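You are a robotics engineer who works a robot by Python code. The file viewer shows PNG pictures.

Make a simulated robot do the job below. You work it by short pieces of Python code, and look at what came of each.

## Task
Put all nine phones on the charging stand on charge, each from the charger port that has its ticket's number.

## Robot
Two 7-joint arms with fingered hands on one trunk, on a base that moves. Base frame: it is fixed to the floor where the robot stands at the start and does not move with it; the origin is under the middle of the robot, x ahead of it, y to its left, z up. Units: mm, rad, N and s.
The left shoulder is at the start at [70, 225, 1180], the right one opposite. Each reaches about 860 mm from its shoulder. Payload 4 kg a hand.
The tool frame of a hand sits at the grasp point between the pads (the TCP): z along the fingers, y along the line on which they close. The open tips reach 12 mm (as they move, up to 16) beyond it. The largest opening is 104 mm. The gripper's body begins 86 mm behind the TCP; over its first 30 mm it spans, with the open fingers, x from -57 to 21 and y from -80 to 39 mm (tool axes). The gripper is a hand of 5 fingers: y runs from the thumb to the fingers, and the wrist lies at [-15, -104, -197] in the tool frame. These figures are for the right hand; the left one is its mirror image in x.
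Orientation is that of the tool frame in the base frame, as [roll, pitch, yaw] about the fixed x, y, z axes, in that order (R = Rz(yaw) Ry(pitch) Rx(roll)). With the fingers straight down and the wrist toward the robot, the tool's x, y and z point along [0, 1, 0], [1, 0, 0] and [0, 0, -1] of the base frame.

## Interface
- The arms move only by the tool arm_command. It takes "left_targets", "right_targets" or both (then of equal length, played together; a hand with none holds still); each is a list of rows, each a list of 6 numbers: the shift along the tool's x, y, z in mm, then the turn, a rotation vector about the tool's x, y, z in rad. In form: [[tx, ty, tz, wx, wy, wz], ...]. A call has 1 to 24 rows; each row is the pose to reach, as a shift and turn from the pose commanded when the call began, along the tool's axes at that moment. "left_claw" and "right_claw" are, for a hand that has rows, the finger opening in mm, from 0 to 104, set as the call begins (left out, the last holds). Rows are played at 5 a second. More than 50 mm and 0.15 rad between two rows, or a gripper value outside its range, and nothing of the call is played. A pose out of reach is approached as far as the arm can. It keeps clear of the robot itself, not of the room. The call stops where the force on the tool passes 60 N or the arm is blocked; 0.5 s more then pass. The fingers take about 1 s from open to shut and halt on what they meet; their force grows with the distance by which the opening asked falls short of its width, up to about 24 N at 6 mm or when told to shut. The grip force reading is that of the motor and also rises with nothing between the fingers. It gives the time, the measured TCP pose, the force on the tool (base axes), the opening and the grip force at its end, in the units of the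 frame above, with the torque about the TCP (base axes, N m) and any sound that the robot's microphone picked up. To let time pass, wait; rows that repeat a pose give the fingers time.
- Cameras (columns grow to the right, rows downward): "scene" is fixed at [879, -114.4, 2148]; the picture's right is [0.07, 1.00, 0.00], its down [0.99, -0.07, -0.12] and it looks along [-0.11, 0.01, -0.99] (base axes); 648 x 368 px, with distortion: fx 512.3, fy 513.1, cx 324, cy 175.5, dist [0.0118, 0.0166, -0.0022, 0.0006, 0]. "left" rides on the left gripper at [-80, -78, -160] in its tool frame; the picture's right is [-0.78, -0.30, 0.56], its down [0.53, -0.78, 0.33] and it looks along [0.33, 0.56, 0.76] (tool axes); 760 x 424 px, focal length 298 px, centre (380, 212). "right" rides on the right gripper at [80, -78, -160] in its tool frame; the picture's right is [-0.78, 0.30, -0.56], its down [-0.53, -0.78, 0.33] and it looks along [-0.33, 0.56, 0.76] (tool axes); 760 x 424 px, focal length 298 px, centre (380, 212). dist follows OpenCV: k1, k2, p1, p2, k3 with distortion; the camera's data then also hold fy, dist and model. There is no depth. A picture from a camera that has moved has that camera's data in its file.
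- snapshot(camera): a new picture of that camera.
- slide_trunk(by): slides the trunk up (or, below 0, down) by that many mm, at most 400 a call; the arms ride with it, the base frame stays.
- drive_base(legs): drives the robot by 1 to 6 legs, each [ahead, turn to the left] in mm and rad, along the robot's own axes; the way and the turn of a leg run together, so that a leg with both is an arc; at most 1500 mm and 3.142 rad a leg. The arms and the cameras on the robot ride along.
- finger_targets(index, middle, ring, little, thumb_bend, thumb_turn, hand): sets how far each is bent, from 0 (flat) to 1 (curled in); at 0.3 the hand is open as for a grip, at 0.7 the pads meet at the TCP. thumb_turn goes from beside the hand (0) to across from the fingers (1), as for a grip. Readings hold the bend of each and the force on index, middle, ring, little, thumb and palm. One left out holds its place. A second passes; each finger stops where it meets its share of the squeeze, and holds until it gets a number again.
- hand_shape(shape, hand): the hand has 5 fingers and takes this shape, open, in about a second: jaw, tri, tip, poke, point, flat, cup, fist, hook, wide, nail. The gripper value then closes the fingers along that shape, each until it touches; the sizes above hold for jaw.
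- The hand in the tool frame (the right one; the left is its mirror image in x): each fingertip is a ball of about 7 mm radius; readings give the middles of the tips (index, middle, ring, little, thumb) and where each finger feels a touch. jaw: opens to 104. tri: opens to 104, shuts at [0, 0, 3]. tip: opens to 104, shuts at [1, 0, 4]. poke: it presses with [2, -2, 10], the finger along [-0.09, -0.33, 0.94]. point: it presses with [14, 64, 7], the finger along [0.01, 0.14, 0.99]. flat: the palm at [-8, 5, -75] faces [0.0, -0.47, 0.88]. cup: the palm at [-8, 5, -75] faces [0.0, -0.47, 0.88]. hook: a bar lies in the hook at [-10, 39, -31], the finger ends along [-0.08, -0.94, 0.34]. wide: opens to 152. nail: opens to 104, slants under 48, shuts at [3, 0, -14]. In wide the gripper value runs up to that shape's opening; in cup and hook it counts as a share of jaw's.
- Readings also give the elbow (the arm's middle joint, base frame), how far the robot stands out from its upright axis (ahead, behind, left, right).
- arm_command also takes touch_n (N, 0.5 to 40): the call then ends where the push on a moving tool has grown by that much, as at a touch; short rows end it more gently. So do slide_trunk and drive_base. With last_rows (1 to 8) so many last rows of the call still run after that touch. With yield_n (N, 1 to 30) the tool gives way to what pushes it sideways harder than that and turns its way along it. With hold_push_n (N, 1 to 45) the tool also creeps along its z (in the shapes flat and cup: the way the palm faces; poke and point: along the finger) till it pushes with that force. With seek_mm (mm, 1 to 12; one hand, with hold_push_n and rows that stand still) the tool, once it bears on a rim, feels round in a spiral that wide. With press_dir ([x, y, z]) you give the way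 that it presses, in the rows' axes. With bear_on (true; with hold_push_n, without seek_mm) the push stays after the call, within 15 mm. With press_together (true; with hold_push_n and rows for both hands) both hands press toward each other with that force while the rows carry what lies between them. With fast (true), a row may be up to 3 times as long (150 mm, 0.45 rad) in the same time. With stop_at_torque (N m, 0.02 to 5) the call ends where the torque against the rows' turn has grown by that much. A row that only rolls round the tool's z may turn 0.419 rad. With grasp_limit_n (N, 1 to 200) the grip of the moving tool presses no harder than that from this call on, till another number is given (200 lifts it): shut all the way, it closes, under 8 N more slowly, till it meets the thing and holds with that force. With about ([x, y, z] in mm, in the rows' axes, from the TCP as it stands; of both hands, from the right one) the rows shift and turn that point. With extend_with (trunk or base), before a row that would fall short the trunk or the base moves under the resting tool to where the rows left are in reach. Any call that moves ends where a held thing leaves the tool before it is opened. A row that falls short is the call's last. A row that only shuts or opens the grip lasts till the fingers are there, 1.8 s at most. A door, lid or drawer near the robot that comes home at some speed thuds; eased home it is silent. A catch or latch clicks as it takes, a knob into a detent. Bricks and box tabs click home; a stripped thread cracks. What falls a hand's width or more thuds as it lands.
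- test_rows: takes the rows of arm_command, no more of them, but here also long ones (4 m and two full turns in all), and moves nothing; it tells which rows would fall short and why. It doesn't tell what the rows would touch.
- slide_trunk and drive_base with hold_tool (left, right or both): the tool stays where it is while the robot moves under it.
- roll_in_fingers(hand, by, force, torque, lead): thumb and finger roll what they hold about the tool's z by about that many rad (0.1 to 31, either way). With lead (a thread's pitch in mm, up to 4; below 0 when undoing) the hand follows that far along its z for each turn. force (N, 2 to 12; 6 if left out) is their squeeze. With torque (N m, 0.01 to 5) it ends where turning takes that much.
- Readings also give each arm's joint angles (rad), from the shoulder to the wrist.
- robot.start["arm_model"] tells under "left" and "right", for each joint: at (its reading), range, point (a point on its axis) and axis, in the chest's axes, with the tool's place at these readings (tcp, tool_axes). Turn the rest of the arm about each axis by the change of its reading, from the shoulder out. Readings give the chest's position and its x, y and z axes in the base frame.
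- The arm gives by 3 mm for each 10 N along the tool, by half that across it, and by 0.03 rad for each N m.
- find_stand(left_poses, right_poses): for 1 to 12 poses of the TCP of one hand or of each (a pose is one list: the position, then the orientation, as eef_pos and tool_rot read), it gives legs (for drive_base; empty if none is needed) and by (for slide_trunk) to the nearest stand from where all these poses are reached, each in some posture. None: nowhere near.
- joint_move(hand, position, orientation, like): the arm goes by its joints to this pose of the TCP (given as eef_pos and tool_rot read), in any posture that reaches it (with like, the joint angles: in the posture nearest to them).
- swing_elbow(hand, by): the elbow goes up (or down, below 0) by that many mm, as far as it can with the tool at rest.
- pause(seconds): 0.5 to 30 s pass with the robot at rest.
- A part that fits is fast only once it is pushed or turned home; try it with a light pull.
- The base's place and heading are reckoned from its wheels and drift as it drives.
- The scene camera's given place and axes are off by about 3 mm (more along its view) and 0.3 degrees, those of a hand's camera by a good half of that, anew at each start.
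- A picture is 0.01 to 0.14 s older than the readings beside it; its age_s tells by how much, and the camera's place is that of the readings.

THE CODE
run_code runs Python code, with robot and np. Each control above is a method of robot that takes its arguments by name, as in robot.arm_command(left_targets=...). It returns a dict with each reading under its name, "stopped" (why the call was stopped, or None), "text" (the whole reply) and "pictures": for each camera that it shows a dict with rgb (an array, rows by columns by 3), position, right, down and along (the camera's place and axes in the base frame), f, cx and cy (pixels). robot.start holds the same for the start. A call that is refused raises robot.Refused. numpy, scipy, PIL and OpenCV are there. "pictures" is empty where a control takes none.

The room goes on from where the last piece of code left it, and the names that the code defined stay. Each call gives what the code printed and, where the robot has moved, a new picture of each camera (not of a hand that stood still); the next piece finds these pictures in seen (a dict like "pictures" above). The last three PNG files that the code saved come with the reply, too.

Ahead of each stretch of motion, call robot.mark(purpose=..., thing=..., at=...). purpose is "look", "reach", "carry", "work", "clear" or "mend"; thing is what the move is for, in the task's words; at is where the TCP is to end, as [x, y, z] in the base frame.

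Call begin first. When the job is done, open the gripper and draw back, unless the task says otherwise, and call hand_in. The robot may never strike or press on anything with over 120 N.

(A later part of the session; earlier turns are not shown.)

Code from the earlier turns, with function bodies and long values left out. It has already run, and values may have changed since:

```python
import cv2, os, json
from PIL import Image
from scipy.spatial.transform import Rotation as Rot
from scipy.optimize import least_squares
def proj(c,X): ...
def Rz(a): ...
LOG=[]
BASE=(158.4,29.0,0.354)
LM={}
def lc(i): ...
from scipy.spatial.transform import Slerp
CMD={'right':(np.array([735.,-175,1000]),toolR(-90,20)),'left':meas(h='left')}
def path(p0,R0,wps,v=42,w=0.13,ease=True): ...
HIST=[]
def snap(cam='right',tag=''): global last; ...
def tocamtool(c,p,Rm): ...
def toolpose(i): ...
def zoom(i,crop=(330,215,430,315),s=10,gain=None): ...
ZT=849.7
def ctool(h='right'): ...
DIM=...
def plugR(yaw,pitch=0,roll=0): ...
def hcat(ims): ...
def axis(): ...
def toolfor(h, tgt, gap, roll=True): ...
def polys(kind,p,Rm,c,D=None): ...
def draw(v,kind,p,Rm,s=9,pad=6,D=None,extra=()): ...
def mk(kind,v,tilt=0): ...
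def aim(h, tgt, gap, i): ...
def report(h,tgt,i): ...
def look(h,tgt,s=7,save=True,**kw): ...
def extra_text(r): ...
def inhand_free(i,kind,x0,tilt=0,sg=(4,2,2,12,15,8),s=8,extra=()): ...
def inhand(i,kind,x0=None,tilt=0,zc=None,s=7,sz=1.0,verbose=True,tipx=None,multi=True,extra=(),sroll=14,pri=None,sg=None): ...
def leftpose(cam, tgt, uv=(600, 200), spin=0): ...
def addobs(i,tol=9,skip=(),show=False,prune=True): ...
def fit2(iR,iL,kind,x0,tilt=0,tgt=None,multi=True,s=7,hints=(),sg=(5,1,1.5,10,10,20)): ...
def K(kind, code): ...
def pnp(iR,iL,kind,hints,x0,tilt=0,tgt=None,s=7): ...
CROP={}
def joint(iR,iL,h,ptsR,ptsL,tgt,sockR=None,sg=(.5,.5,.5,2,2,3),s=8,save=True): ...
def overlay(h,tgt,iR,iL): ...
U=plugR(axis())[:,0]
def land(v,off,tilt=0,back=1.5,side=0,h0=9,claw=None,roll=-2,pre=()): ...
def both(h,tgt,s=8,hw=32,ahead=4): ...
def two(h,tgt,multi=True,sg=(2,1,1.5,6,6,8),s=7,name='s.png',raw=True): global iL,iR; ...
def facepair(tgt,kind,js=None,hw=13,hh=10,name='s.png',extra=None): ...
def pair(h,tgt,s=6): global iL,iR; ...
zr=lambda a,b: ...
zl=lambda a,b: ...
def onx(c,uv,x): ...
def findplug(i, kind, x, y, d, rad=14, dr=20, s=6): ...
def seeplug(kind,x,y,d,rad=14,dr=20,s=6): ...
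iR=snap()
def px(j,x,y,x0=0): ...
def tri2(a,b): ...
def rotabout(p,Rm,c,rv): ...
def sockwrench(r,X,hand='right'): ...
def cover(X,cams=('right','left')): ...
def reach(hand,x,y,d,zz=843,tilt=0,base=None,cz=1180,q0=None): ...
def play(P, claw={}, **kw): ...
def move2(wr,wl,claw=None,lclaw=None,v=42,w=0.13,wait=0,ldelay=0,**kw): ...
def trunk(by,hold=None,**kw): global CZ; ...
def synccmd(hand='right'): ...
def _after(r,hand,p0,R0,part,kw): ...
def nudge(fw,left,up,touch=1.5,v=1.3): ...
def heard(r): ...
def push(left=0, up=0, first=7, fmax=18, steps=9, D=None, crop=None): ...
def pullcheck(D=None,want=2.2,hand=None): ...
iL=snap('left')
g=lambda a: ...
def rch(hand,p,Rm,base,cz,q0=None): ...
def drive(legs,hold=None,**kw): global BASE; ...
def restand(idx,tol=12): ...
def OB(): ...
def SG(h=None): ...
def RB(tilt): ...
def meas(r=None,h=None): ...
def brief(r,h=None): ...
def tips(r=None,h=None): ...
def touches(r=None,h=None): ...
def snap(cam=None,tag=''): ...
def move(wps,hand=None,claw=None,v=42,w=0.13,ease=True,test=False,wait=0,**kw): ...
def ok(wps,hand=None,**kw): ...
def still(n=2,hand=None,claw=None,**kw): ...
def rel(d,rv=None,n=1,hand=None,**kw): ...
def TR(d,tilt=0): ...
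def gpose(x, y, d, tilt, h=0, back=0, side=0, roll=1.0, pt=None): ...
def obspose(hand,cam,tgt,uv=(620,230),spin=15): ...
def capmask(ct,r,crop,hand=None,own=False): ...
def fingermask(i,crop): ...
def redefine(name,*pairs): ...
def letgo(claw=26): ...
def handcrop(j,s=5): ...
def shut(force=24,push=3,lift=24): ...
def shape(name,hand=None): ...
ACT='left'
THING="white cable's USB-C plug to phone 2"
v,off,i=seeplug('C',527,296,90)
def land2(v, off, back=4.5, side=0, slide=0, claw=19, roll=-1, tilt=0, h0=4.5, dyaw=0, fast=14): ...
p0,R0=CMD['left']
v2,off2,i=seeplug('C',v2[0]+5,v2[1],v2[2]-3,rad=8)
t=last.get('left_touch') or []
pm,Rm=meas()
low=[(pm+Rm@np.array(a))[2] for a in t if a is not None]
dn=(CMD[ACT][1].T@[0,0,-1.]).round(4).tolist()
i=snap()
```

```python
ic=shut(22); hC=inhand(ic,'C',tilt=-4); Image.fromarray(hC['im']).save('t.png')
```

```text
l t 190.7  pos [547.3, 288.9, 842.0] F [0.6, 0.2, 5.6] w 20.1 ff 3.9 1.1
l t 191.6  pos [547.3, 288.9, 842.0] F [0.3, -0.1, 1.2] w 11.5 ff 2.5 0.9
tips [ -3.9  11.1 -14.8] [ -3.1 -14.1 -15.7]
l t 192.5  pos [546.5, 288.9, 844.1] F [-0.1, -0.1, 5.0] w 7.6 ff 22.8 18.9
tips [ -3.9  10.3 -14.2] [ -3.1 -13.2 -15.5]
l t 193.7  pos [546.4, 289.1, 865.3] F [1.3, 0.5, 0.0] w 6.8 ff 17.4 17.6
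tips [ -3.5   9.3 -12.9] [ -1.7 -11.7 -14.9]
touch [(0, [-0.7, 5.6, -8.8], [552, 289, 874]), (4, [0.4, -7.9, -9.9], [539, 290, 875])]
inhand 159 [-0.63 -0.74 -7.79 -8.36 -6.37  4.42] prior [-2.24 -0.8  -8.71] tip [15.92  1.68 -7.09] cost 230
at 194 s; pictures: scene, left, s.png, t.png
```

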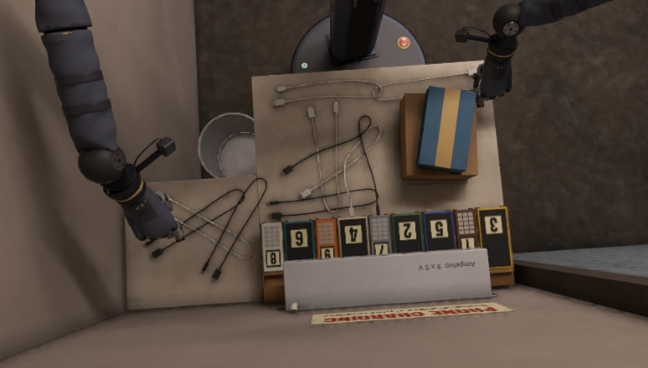

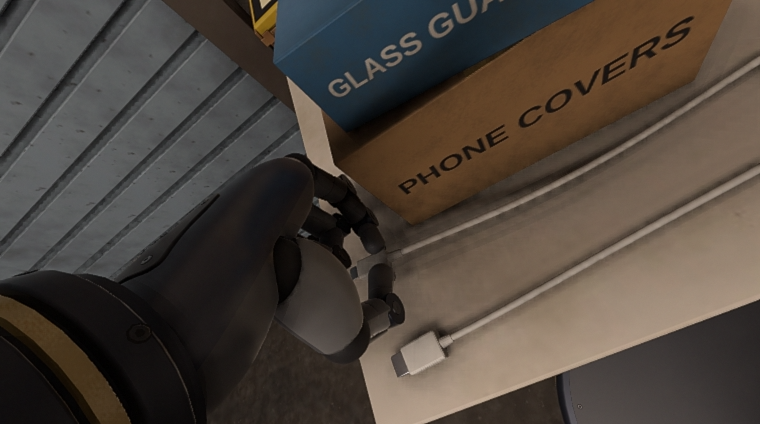

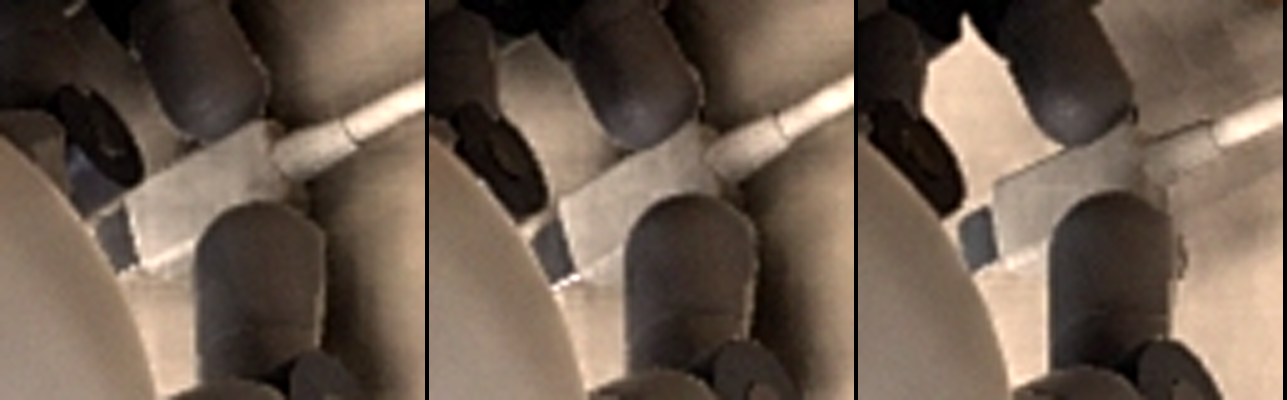

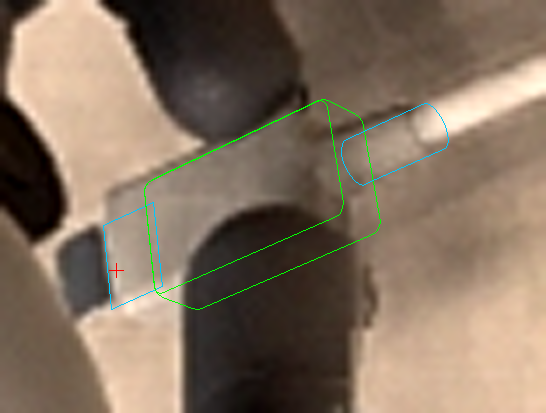

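```python
hC=inhand(ic,'C',x0=[3.2,-0.5,-7.8,-6,-4,0],tilt=-4,multi=False,pri=np.array([3.2,-1,-8,-5,-3,0]),sg=[1,.6,1.2,8,6,10]); Image.fromarray(hC['im']).save('t.png')
pt,Rt=toolfor(hC,LM['s2'],14); print(pt,np.degrees(Rot.from_matrix(Rt@TR(0).T).as_rotvec()))
p0,R0=CMD['left']
wp=[(np.array([552,296,950.]),TR(88,-4)),(np.array([585,272,1012.]),TR(65,-4)),(np.array([630,135,1012.]),TR(28,-2)),(np.array([695,48,985.]),TR(8,0)),(pt+[-22,-5,35],Rt),(pt,Rt)]
print(ok(wp))
for cz in (1364,1400,1430): print(cz,[rch('left',p,Rm,BASE,cz,np.array(last['left_joint angles'])) for p,Rm in wp])
```

```text
inhand 159 [ 2.63 -0.77 -9.14 -4.76  2.7   7.9 ] prior [ 3.2 -1.  -8. ] tip [ 19.2    0.62 -11.09] cost 235
[809.69  74.56 898.08] [-7.92  7.04  3.97]
True
1364 ['e0 j4=2.4 m0.07(j4) ely587', 'e0 j4=2.5 m0.03(j4) ely601', 'e0 j4=2.2 m0.30(j4) ely530', 'e0 j4=1.8 m0.74(j4) ely437', 'e0 j4=1.1 m0.66(j2) ely392', 'e0 j4=0.9 m0.55(j2) ely356']
1400 ['e0 j4=2.3 m0.18(j4) ely586', 'e0 j4=2.4 m0.12(j4) ely591', 'e0 j4=2.1 m0.37(j4) ely526', 'e0 j4=1.7 m0.79(j2) ely432', 'e0 j4=1.0 m0.61(j2) ely376', 'e0 j4=0.7 m0.47(j2) ely329']
1430 ['e0 j4=2.2 m0.27(j4) ely580', 'e0 j4=2.3 m0.19(j4) ely595', 'e0 j4=2.1 m0.43(j4) ely520', 'e0 j4=1.6 m0.77(j2) ely425', 'e0 j4=0.9 m0.56(j2) ely357', 'e0 j4=0.5 m0.37(j2) ely294']
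at 194 s; pictures: scene, t.png
```

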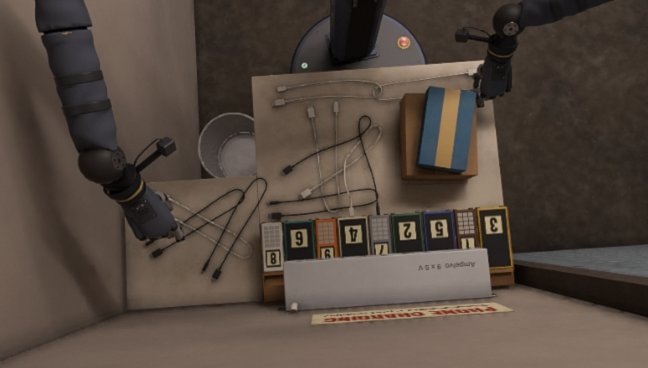

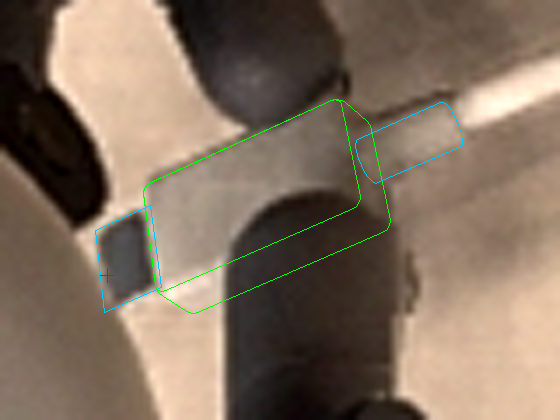

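```python
def both_move(wa,wo,claw=None,oclaw=None,v=42,w=0.13,odelay=0,**kw):
    a=path(*CMD[ACT],wa,v,w); O=OB(); b=path(*CMD[O],wo,v,w)
    if len(b)+odelay<len(a):
        for f in np.linspace(len(b)/(len(a)-odelay)*.8,1,25):
            b2=path(*CMD[O],wo,v*f,w*f)
            if len(b2)+odelay<=len(a): b=b2; break
    b=[CMD[O]]*odelay+b; n=max(len(a),len(b)); a+=[a[-1]]*(n-len(a)); b+=[b[-1]]*(n-len(b))
    return play({ACT:a,O:b},{ACT:claw,O:oclaw},**kw)
hC['v'][3:]*=0.6; hC=mk('C',hC['v'],-4); pt,Rt=toolfor(hC,LM['s2'],15)
wp=wp[:4]+[(pt+[-24,-5,35],Rt),(pt-[2,1,0],Rt)]
po,Ro=obspose('right',(625,18,1085),LM['s2']+[-14,0,0])
wo=[(np.array([815,-250,1095.]),Slerp([0,1],Rot.from_matrix([CMD['right'][1],Ro]))(0.55).as_matrix()),(po,Ro)]
robot.mark(purpose='carry',thing=THING,at=pt.round(0).tolist())
if ok(wp) and ok(wo,'right'):
    r=both_move(wp,wo,odelay=6,v=38); tips(); touches()
    h=two(hC,LM['s2'],multi=True,sg=(1.5,1,1.5,6,6,10))
```

```text
l t 198.7  pos [806.1, 75.5, 895.4] F [0.8, 0.4, -0.2] w 6.3 ff 17.4 17.4
r t 198.7  pos [806.2, -32.0, 1041.5] F [-0.9, 0.0, -0.6] w 20.9 ff 0.1 0.0
tips [ -3.5   9.3 -12.9] [ -4.  -11.7 -14.6]
touch [(0, [-0.9, 4.9, -9.3], [806, 71, 905]), (4, [-0.8, -8.0, -10.1], [806, 84, 905])]
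fit2 [  1.17  -1.89 -10.97  -6.76  -9.9    1.25] tip [17.71  0.06 -9.24] cost 603
tip vs socket (in,left,up) [-17.4   0.2  -4.5] roll,pitch-up,yaw [ -4.1 -11.2  -4.9]
['p5', 'p6', 'p7', 'p8', 'p9', 't6'] 9
at 199 s; pictures: scene, right, left, s.png
```

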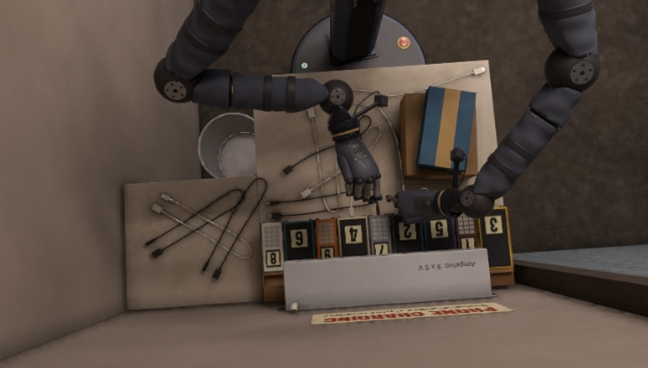

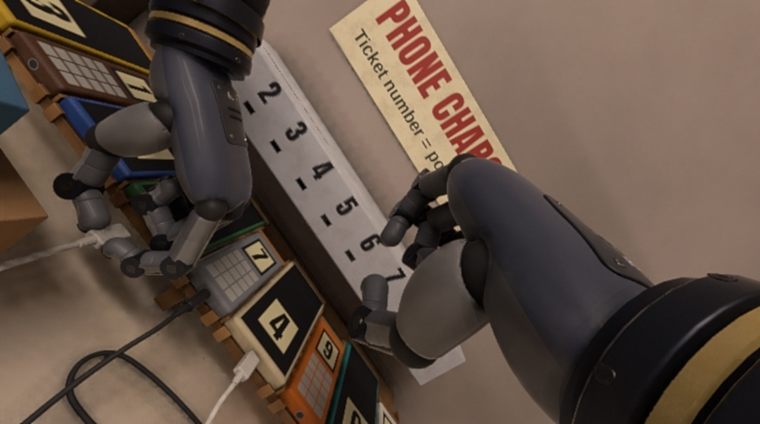

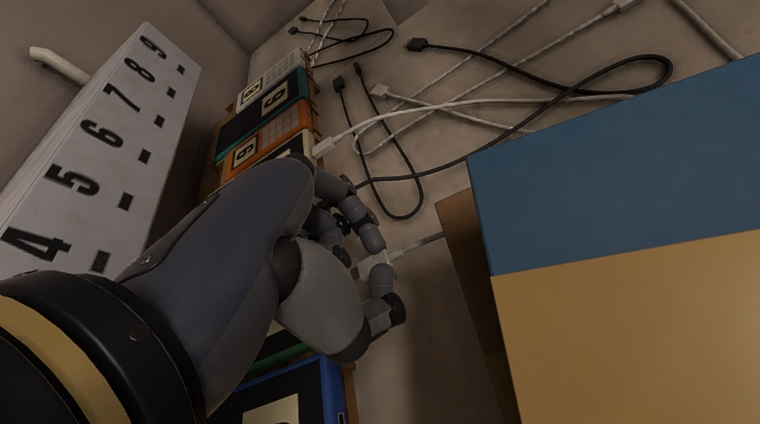

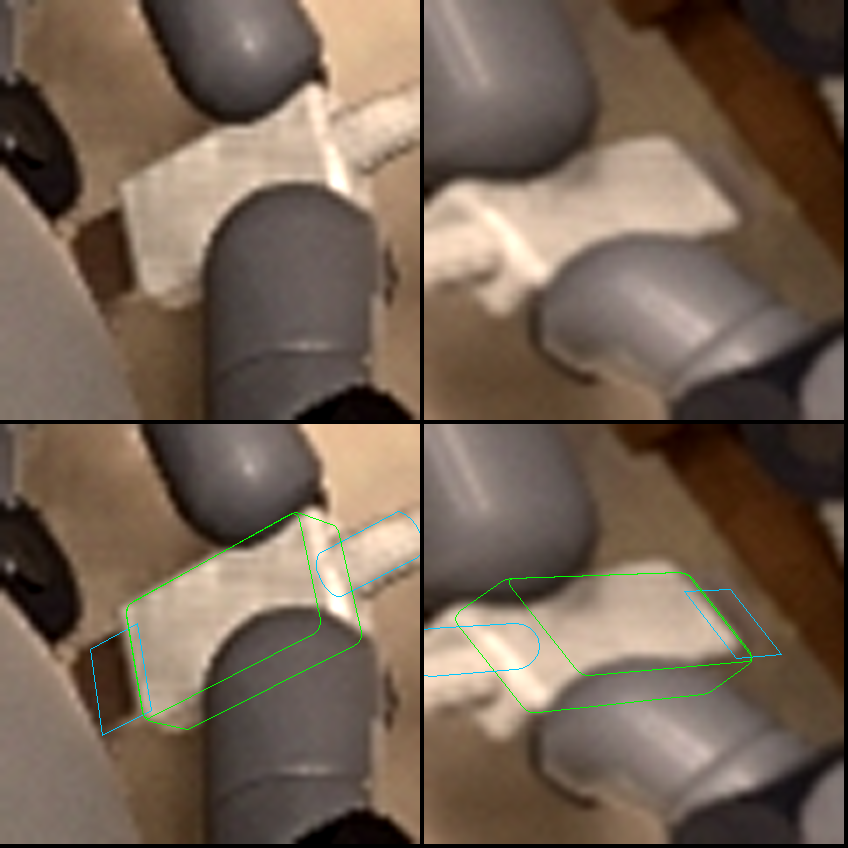

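```python
def KP(kind,code):
    D=DIM[kind]; L,W,H=D['L']/2,D['W']/2,D['H']/2
    if kind=='B': return np.array({'F':[L,0,0],'R':[-L,0,0],'T':[L+D['l'],0,0],'S':[-L-D['rl'],0,0]}[code],float)
    if code=='S': return np.array([-L-D['rl'],0,0])
    s=1 if code[1]=='L' else -1; zz=-1 if code.endswith('b') else 1
    if code[0]=='T': return np.array([L+D['l'],s*D['w']/2,zz*D['h']/2])
    return np.array([(L-.3)*(1 if code[0]=='F' else -1),s*(W-.25),zz*(H-.2)])
def corners(h,A,B,tgt,sg=(3,2,2.5,10,10,12),show=True):
    kind,tilt=h['kind'],h['tilt']; pv,Rv=toolpose(iR); cA=ctool(ACT); cB=tocamtool(lc(iL),pv,Rv); Rb=RB(tilt)
    oL=(CROP[iR][2]-CROP[iR][0])*CROP[iR][4]+4; sg=np.array(sg,float); x0=h['v'].copy()
    if kind=='B': sg[5]=.01; x0[5]=0
    def f(u):
        p,Rm=u[:3],Rb@plugR(*u[3:6]); out=[(u-x0)/sg]
        out+=[(proj(cA,p+Rm@KP(kind,k))-px(iR,*q[:2]))/(.6*(q[2] if len(q)>2 else 1)) for k,q in A.items()]
        out+=[(proj(cB,p+Rm@KP(kind,k))-px(iL,*q[:2],x0=oL))/(.6*(q[2] if len(q)>2 else 1)) for k,q in B.items()]
        return np.concatenate(out)
    r=least_squares(f,x0,loss='soft_l1',f_scale=2); n=mk(kind,r.x,tilt); n['i']=iR
    print('corners',r.x,'tip',n['tip'],'res',(r.fun[6:]*.6).reshape(-1,2).round(1).tolist()); n['e']=report(n,tgt,iR)
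    if show: Image.fromarray(overlay(n,tgt,iR,iL)).save('o.png')
    return n
h=corners(hC,{'FR':(120,185),'FL':(143,295),'RR':(316,85),'RL':(350,200,3)},{'FL':(668,138),'FR':(742,218),'RL':(478,198,1.5),'RR':(545,280,1.5),'RRb':(500,318,1.5)},LM['s2'])
```

```text
corners [ 0.83 -2.11 -9.53 -1.63  2.24  3.79] tip [ 17.46  -1.64 -11.35] res [[0.8, 0.3], [1.1, 0.3], [0.6, 0.1], [0.1, -0.2], [0.9, -0.5], [1.0, 0.8], [-0.9, -1.2], [0.8, 0.4], [0.6, 0.1]]
tip vs socket (in,left,up) [-17.5   2.1  -2.5] roll,pitch-up,yaw [-1.3  0.4  1.3]
at 199 s; pictures: o.png
```

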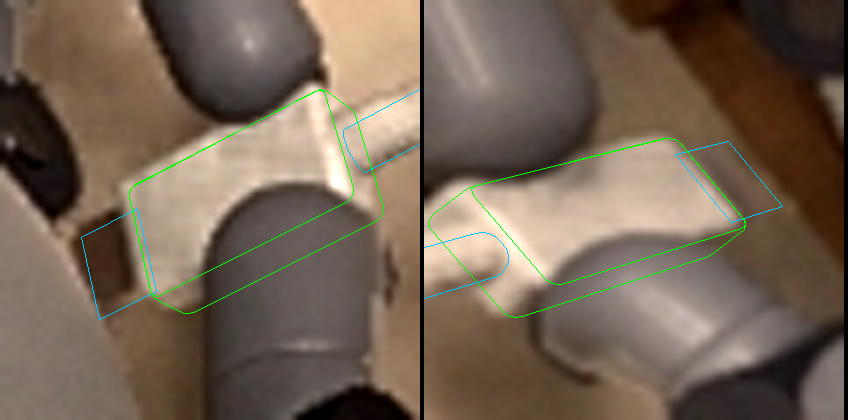

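```python
def approach(h,tgt,gap=3.0):
    p_,R_=aim(h,tgt,gap,iR); p0,R0=CMD[ACT]
    r=move([(p_-3*U,R_),(p_,R_)],v=7,w=0.07,touch_n=2.5); tips(); pair(h,tgt); return r
approach(h,LM['s2'],3.2)
```

```text
l t 199.9  pos [819.8, 72.4, 897.2] F [-0.1, -0.1, 0.2] w 6.3 ff 17.3 17.4
tips [ -3.5   9.3 -12.9] [ -4.  -11.7 -14.6]
tool [822.61  73.3  897.02] cmd [820.97  72.58 900.47]
tip vs socket (in,left,up) [-2.9 -0.7 -0.3] roll,pitch-up,yaw [ 0.1  0.1 -0.1]
at 200 s; pictures: scene, left, s.png
```

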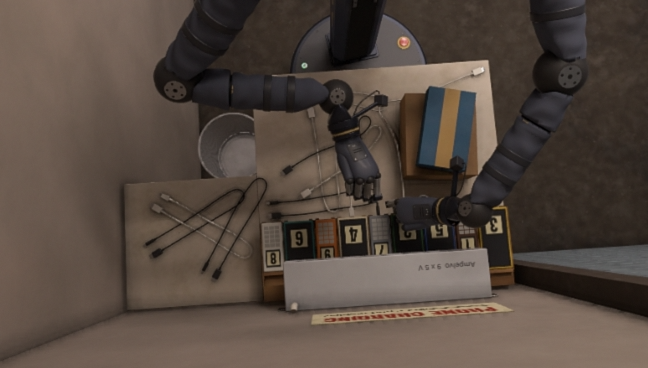

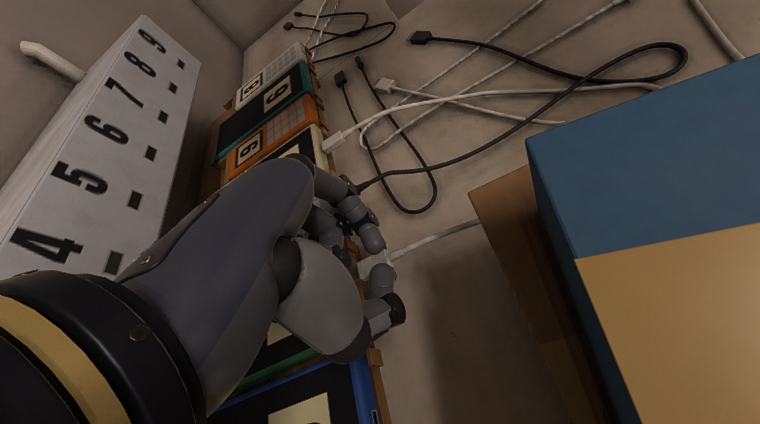

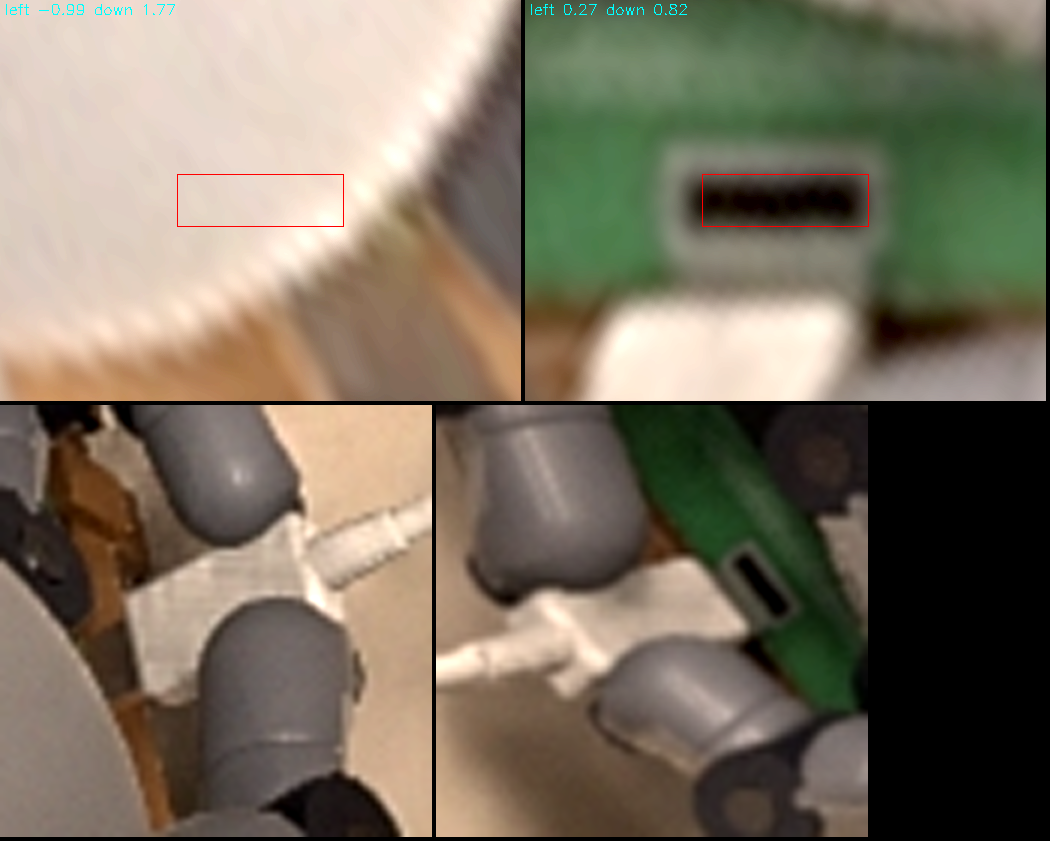

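```python
robot.mark(purpose='work',thing="USB-C plug into phone 2",at=(CMD[ACT][0]+11*U).round(0).tolist())
nudge(3.0,0.3,0.6,touch=1.8); pair(h,LM['s2'])
```

```text
l t 200.8  pos [823.4, 74.7, 897.4] F [-0.6, -0.3, 0.2] w 6.2 ff 17.1 17.4
tips [ -3.5   9.3 -12.9] [ -4.  -11.7 -14.6]
tool [825.98  74.11 897.25] cmd [823.97  72.86 901.07]
tip vs socket (in,left,up) [ 0.5  0.1 -0.1] roll,pitch-up,yaw [ 0.1  0.1 -0.1]
at 201 s; pictures: scene, left, s.png
```

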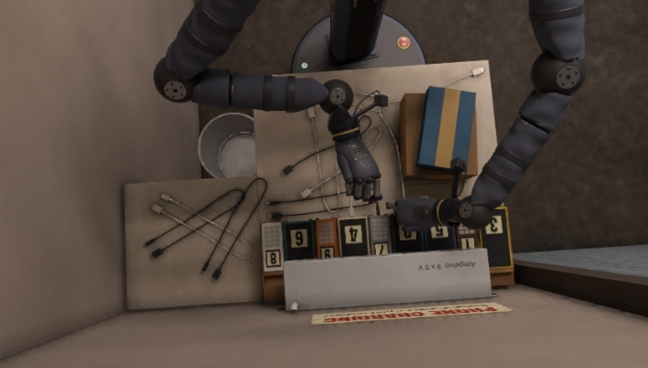

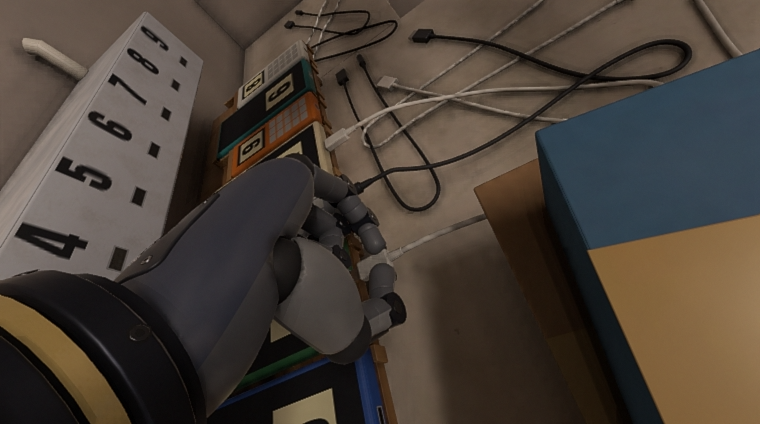

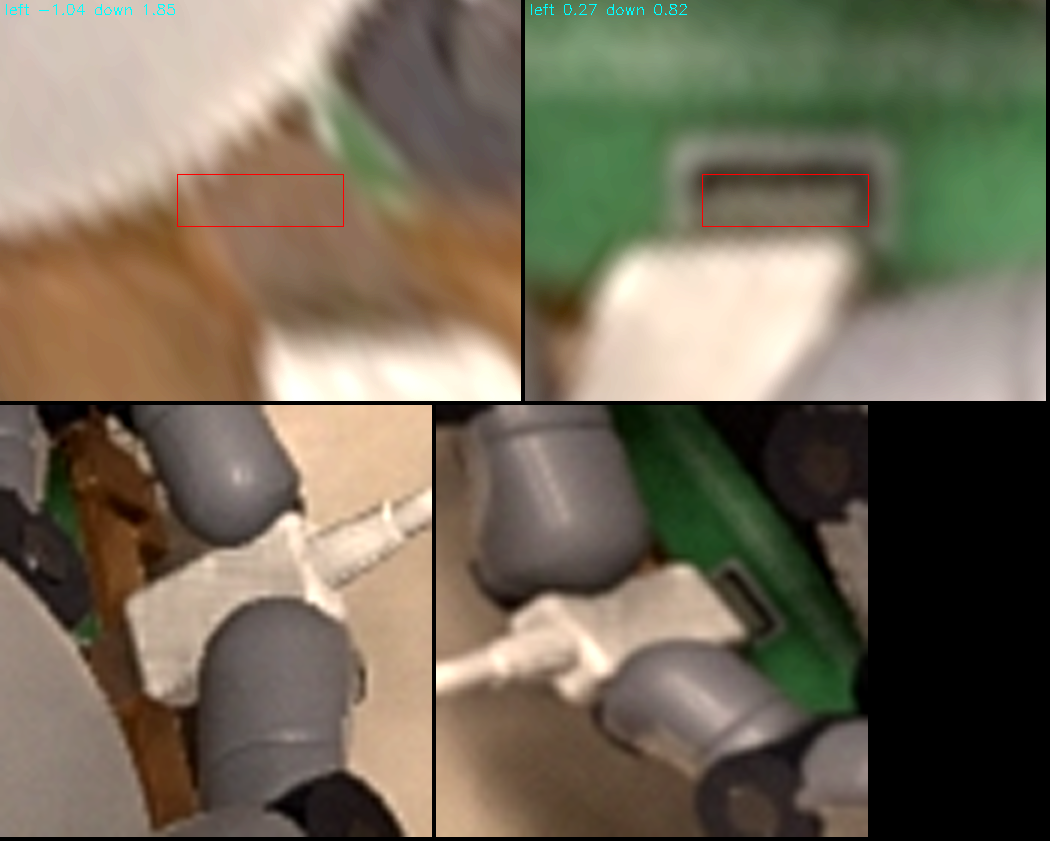

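```python
got=push(-0.2,0.6,first=6,fmax=16); touches(); pair(h,LM['s2'])
```

```text
l t 202.4 stopped in row 6 touch pos [827.9, 73.4, 898.2] F [-2.1, -0.5, -0.4] w 6.0 ff 18.1 17.5
l t 203.0  pos [828.1, 73.1, 898.1] F [-6.8, -1.0, 0.6] w 5.9 ff 17.5 18.0
   in 4.7 tips x -4.3 -4.8 []
l t 203.6  pos [830.2, 73.1, 896.7] F [-8.2, -0.3, 0.0] w 5.9 ff 17.1 17.7
   in 6.8 tips x -4.9 -4.8 []
l t 204.4  pos [832.1, 72.7, 897.0] F [-7.2, -0.2, -0.1] w 6.1 ff 17.4 17.3
   in 8.7 tips x -4.9 -6.2 []
l t 205.1  pos [834.6, 72.4, 898.4] F [-9.3, -1.8, -0.5] w 5.6 ff 18.5 18.9
   in 11.2 tips x -4.9 -6.5 []
l t 205.7  pos [836.5, 73.3, 898.3] F [-8.3, 0.0, 2.0] w 5.7 ff 20.7 21.1
   in 13.1 tips x -4.9 -6.5 []
l t 206.2  pos [837.3, 73.4, 898.4] F [-11.9, -0.7, 1.1] w 5.8 ff 20.0 20.5
   in 13.9 tips x -4.9 -5.3 []
l t 206.7  pos [839.5, 72.8, 899.1] F [-14.0, 0.7, 1.4] w 6.3 ff 23.9 21.5
   in 16.1 tips x -4.9 -5.3 []
touch [(0, [-2.4, 4.0, -8.7], [838, 69, 908]), (4, [-1.6, -7.7, -7.0], [839, 81, 906])]
tool [841.6   72.08 898.79] cmd [843.44  72.12 902.12]
tip vs socket (in,left,up) [16.1 -2.   1.4] roll,pitch-up,yaw [ 0.1  0.  -0.6]
at 207 s; pictures: scene, left, s.png
```

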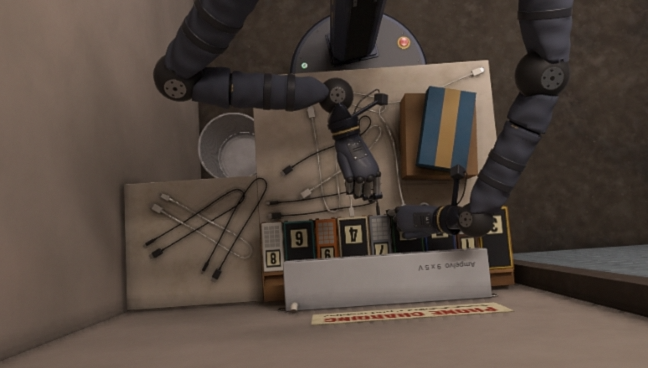

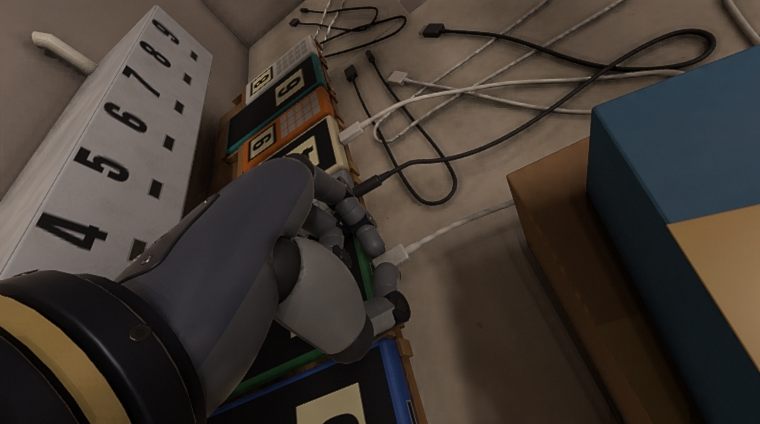

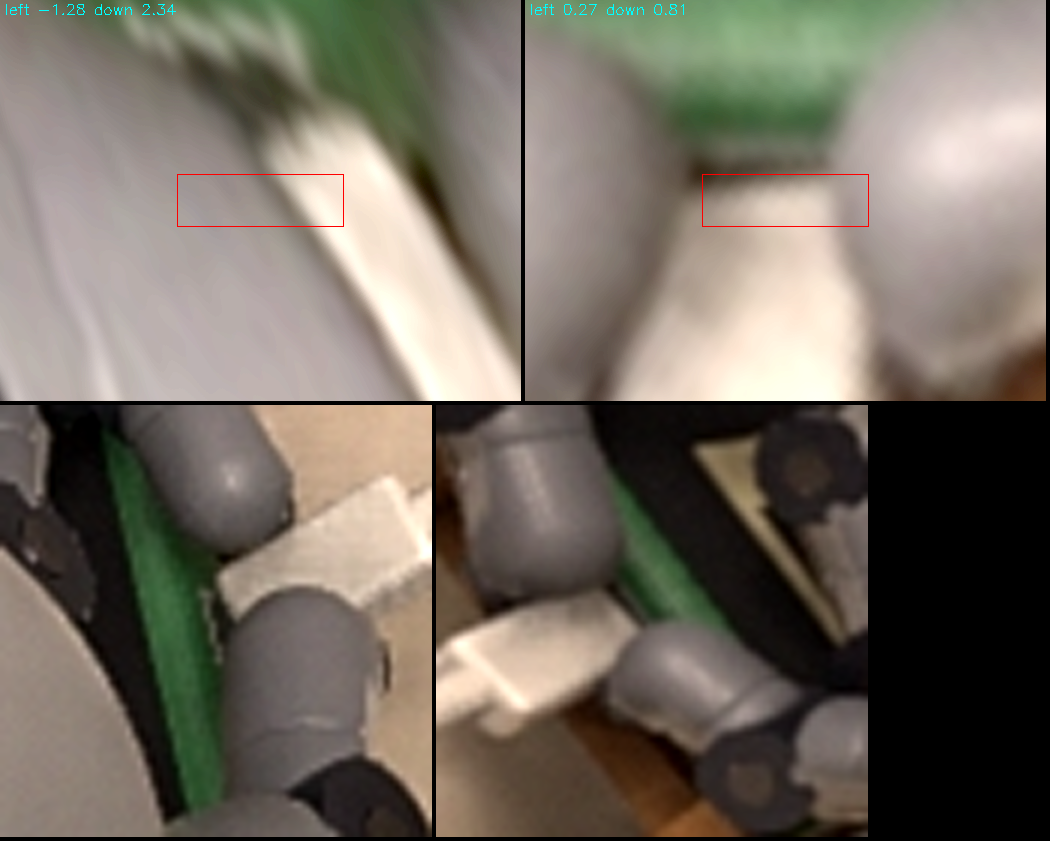

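```python
robot.mark(purpose='mend',thing="USB-C plug in phone 2: grip it again with the pads",at=[824,73,893])
r=rel(-3.5*U); r=still(1,claw=16); tips(); ia=snap(OB())
p0,R0=CMD[ACT]; r=move([(p0-9*U+[0,0.8,-1.5],R0),(p0-16*U+[0,1.2,-5.2],R0)],v=6,touch_n=3); tips(); touches()
pair(h,LM['s2'])
```

```text
l t 207.2  pos [838.8, 72.8, 899.2] F [-7.5, 1.2, 3.3] w 6.3 ff 18.4 21.5
l t 208.8  pos [839.7, 72.8, 898.9] F [-1.5, -0.7, 1.4] w 17.7 ff 1.1 1.6
tips [ -3.7  14.1 -13.8] [ -5.2 -18.4 -15.2]
l t 210.2  pos [824.7, 76.0, 892.8] F [-0.1, 0.1, 0.3] w 16.2 ff 0.0 0.0
tips [ -3.2  14.9 -13.8] [ -1.7 -16.4 -15. ]
touch None
tool [826.78  75.24 892.82] cmd [823.94  73.43 896.92]
tip vs socket (in,left,up) [ 1.3  1.3 -4.6] roll,pitch-up,yaw [ 0.1 -0.  -0.1]
at 210 s; pictures: scene, left, s.png
```

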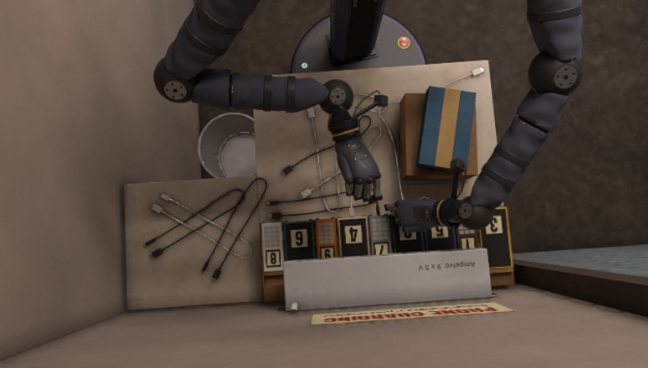

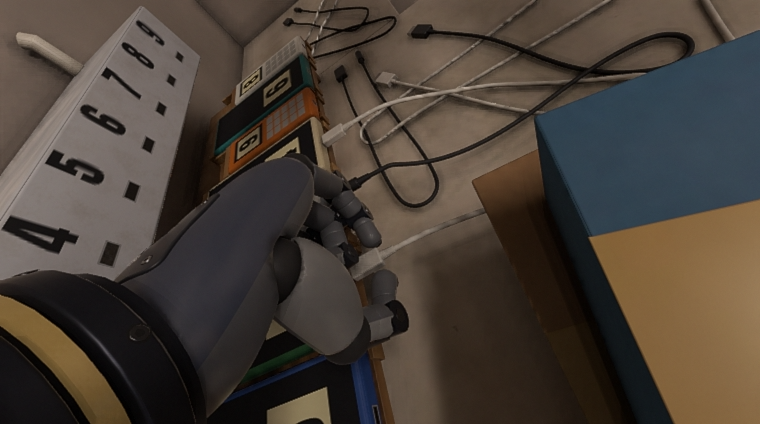

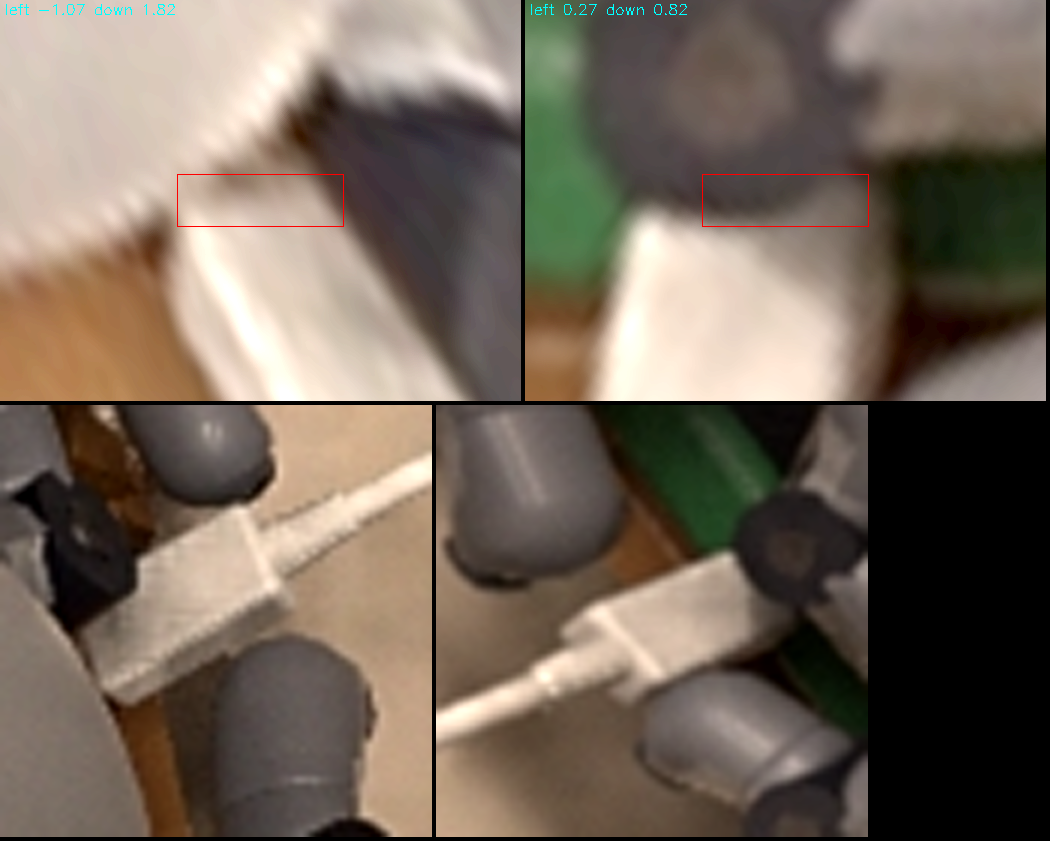

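```python
hs=corners(mk('C',[2,0,-13,0,0,0],-4),{'RR':(245,104),'RL':(281,183),'FL':(112,278),'RLb':(292,203)},{'RL':(598,203),'RR':(660,272),'FL':(733,147),'RRb':(628,298),'RLb':(562,226)},LM['s2'],show=False)
print(last['left_fingertips'],last['left_bend'])
```

```text
corners [  4.09  -0.11 -12.33   3.82   6.04   4.81] tip [ 20.53  -1.22 -15.25] res [[0.8, -1.0], [0.5, 0.2], [-0.2, 1.3], [3.0, 0.5], [0.3, -0.5], [0.8, 0.5], [0.7, 0.2], [0.2, 0.3], [0.3, -0.2]]
tip vs socket (in,left,up) [ 4.8  1.2 -1. ] roll,pitch-up,yaw [1.3 3.4 5.5]
[[-3.2, 14.9, -13.8], [8.8, -3.8, -47.8], [25.4, -6.8, -57.2], [36.5, -8.2, -64.1], [-1.7, -16.4, -15.0]] [0.73, 0.94, 0.96, 0.97, 0.5, 1.0]
at 210 s; pictures: none, as the robot has not moved
```

```python
r=still(1,claw=0,grasp_limit_n=6); r=still(2,claw=0,grasp_limit_n=24); tips(); touches(); ia=snap()
robot.mark(purpose='work',thing="USB-C plug into phone 2",at=(CMD[ACT][0]+7*U).round(0).tolist())
got=push(first=0,fmax=17,steps=7); touches(); pair(h,LM['s2'])
```

```text
l t 211.3  pos [824.9, 75.5, 893.0] F [0.5, -0.5, 0.4] w 9.4 ff 4.5 4.2
l t 212.2  pos [825.0, 75.9, 893.1] F [0.5, 0.5, 1.2] w 6.8 ff 20.4 21.3
tips [ -4.3   8.3 -13.6] [ -2.7 -11.4 -15.8]
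touch [(0, [-3.9, 6.5, -14.9], [823, 70, 909]), (4, [-3.3, -5.7, -15.8], [823, 83, 909])]
l t 212.7  pos [825.6, 74.4, 894.0] F [-3.2, 0.4, 0.8] w 6.7 ff 22.3 22.8
   in 0.6 tips x -4.3 -2.7 []
l t 213.2  pos [825.2, 74.9, 893.6] F [-5.7, 0.2, -0.6] w 6.7 ff 22.1 23.2
   in 0.2 tips x -4.3 -2.7 []
l t 213.7  pos [826.8, 71.9, 893.4] F [-8.2, 0.3, 0.5] w 6.7 ff 21.5 23.8
   in 1.8 tips x -4.3 -4.2 []
l t 214.1  pos [827.7, 72.8, 893.4] F [-8.7, 0.4, 1.5] w 6.7 ff 21.3 23.8
   in 2.7 tips x -4.3 -4.2 ['heard: snap']
touch [(0, [-4.5, 6.0, -15.2], [825, 68, 909]), (4, [-4.1, -6.7, -15.5], [825, 80, 909])]
tool [830.79  73.39 893.02] cmd [833.18  73.38 897.04]
tip vs socket (in,left,up) [ 5.3 -0.6 -4.4] roll,pitch-up,yaw [ 0.1  0.  -0.3]
at 214 s; pictures: scene, left, s.png
```

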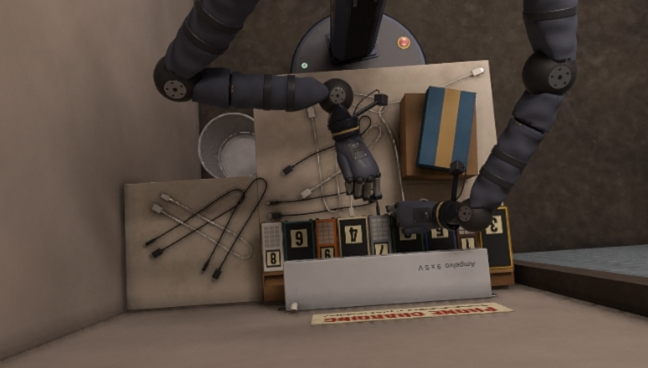

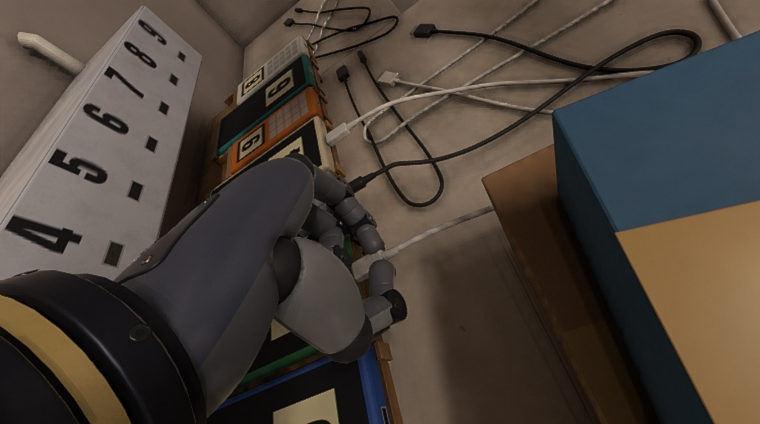

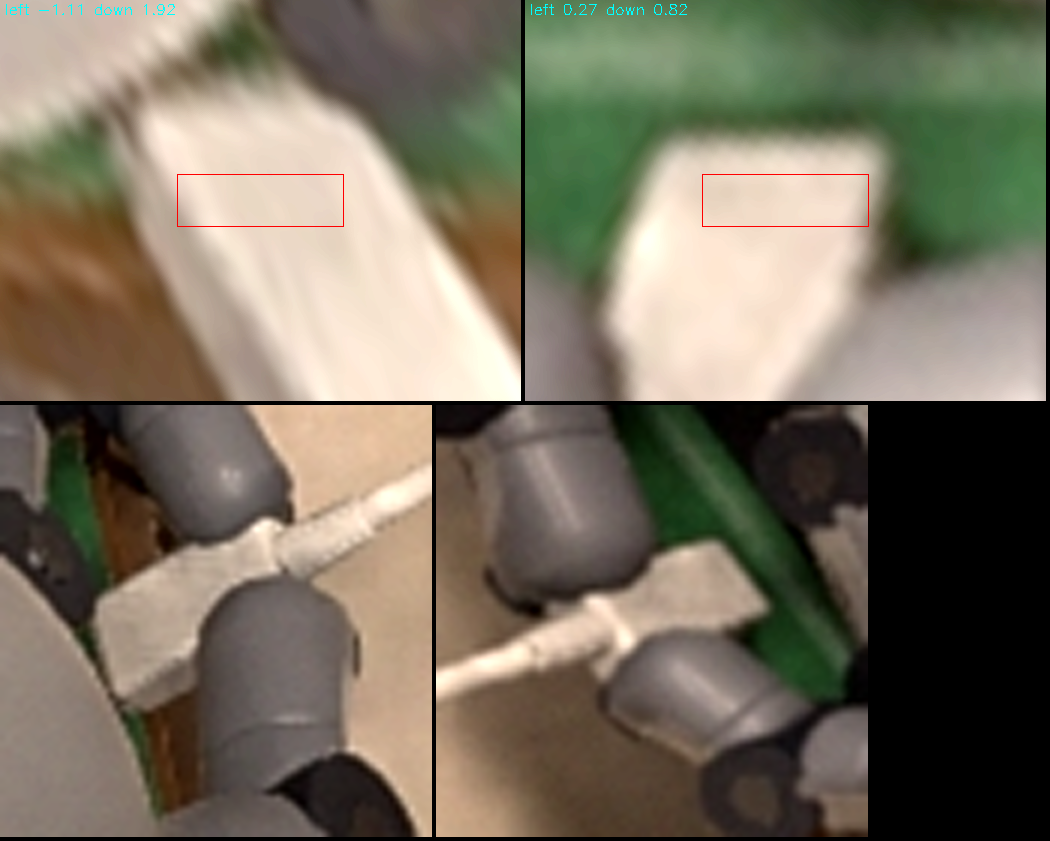

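```python
pv,Rv=toolpose(iR); c=lc(iL); t=np.array(last['left_fingertips']); print(t)
crop=(110,130,260,290); s=6; im=(255*(zoom(iL,crop,s)/255.)**0.6).astype(np.uint8).copy()
def P(X): return tuple(((proj(c,pv+Rv@np.array(X,float))-crop[:2]+.5)*s).round().astype(int).tolist())
for k,col in enumerate([(255,0,0),(0,255,0),(0,200,255),(255,255,0),(255,0,255)]): cv2.circle(im,P(t[k]),5,col,2)
for x,col in((10,(0,255,0)),(25,(0,200,255)),(37,(255,255,0))):
    for zz in(-30,-40,-50,-60):
        cv2.line(im,P([x,-10,zz]),P([x,30,zz]),col,1); cv2.putText(im,str(zz),P([x,30,zz]),0,.4,col,1)
Image.fromarray(im).save('a.png')
```

```text
[[ -4.3   8.3 -13.6]
 [  8.1  -1.8 -58.2]
 [ 25.5  -4.8 -64.8]
 [ 36.5  -5.5 -70.3]
 [ -4.2 -10.8 -16.2]]
at 214 s; pictures: a.png
```

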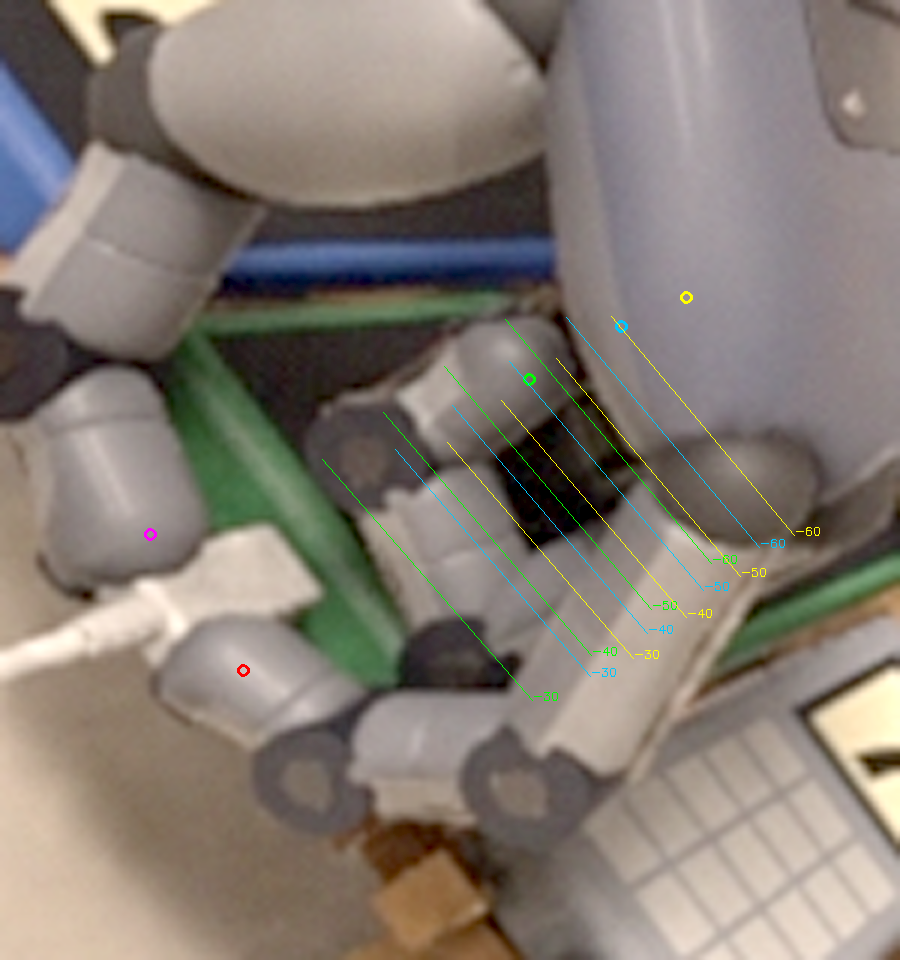

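```python
for r_ in HIST:
    if r_.get('right_shape')=='tip':
        p_,R_=meas(r_,'right'); t=np.array(r_['right_fingertips']); w=p_+t@R_.T
        print(r_['time'],p_,'tilt',round(np.degrees(np.arcsin(-R_[2,0])),0),'w',r_['right_width'],'F',r_['right_force'][2],r_['right_finger forces'][0],r_['right_finger forces'][4],'ball h',(w[[0,4],2]-ZT).round(1),t[0],t[4],t[2],r_.get('right_touch') and [a for a in r_['right_touch'] if a])
idx=[i for i,e in enumerate(LOG) if e['r'].get('right_shape')=='tip' and e['cam']=='right']; print(idx)
if idx: Image.fromarray(hcat([zoom(j,(330,215,440,335),4) for j in idx[-4:]])).save('a.png')
```

```text
18.6 [ 734.  -183.8  922.3] tilt 20.0 w 95.4 F -0.7 0.0 0.1 ball h [69.  70.5] [ 1.7 54.   3.3] [  0.8 -58.7   1.9] [-24.9  -5.8 -58.2] None
22.3 [ 734.1 -188.1  880.3] tilt 20.0 w 24.5 F -0.2 0.0 0.1 ball h [27.1 28.3] [-0.7 16.1  4. ] [  0.2 -19.6   2.3] [-25.   -6.9 -55.6] None
24.1 [ 735.7 -187.3  863.2] tilt 20.0 w 18.3 F 0.0 0.1 0.3 ball h [ 9.5 10. ] [-0.3 16.9  4.4] [ -0.1 -18.    3.8] [-24.7  -7.  -54.7] [[4.1, -22.1, 13.6]]
25.0 [ 734.  -186.3  862.3] tilt 20.0 w 19.9 F 2.3 2.5 0.1 ball h [ 8.6 10.4] [-0.3 16.9  4.4] [ -0.7 -17.    2.6] [-24.7  -7.  -54.7] [[3.1, 18.6, 12.5]]
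25.7 [ 733.3 -185.5  862.7] tilt 20.0 w 18.1 F 7.0 0.0 6.5 ball h [10.   9.9] [-0.3 16.9  4.4] [ -1.1 -17.4   2.6] [-24.7  -7.  -54.7] [[1.5, -19.7, 12.8]]
27.2 [ 732.9 -187.2  862.6] tilt 20.0 w 5.7 F 2.3 4.2 5.9 ball h [9.  9.1] [0.9 8.8 4.4] [ -1.  -11.9   3.6] [-25.2  -7.1 -60.9] [[1.9, 3.5, 5.8], [0.3, -7.4, 7.5]]
28.3 [ 734.6 -187.6  872.8] tilt 20.0 w 0.0 F -1.1 0.0 0.1 ball h [18.6 18.8] [1.1 5.2 4.7] [-0.2 -6.6  4.2] [-24.7  -8.  -56.3] None
29.6 [ 731.  -190.4  892.3] tilt 0.0 w 62.3 F 0.5 0.0 0.0 ball h [38.6 39.7] [-0.4 36.8  4.1] [ -0.3 -38.1   2.8] [-25.   -6.8 -54.6] None
[15, 16, 17, 18]
at 214 s; pictures: a.png
```

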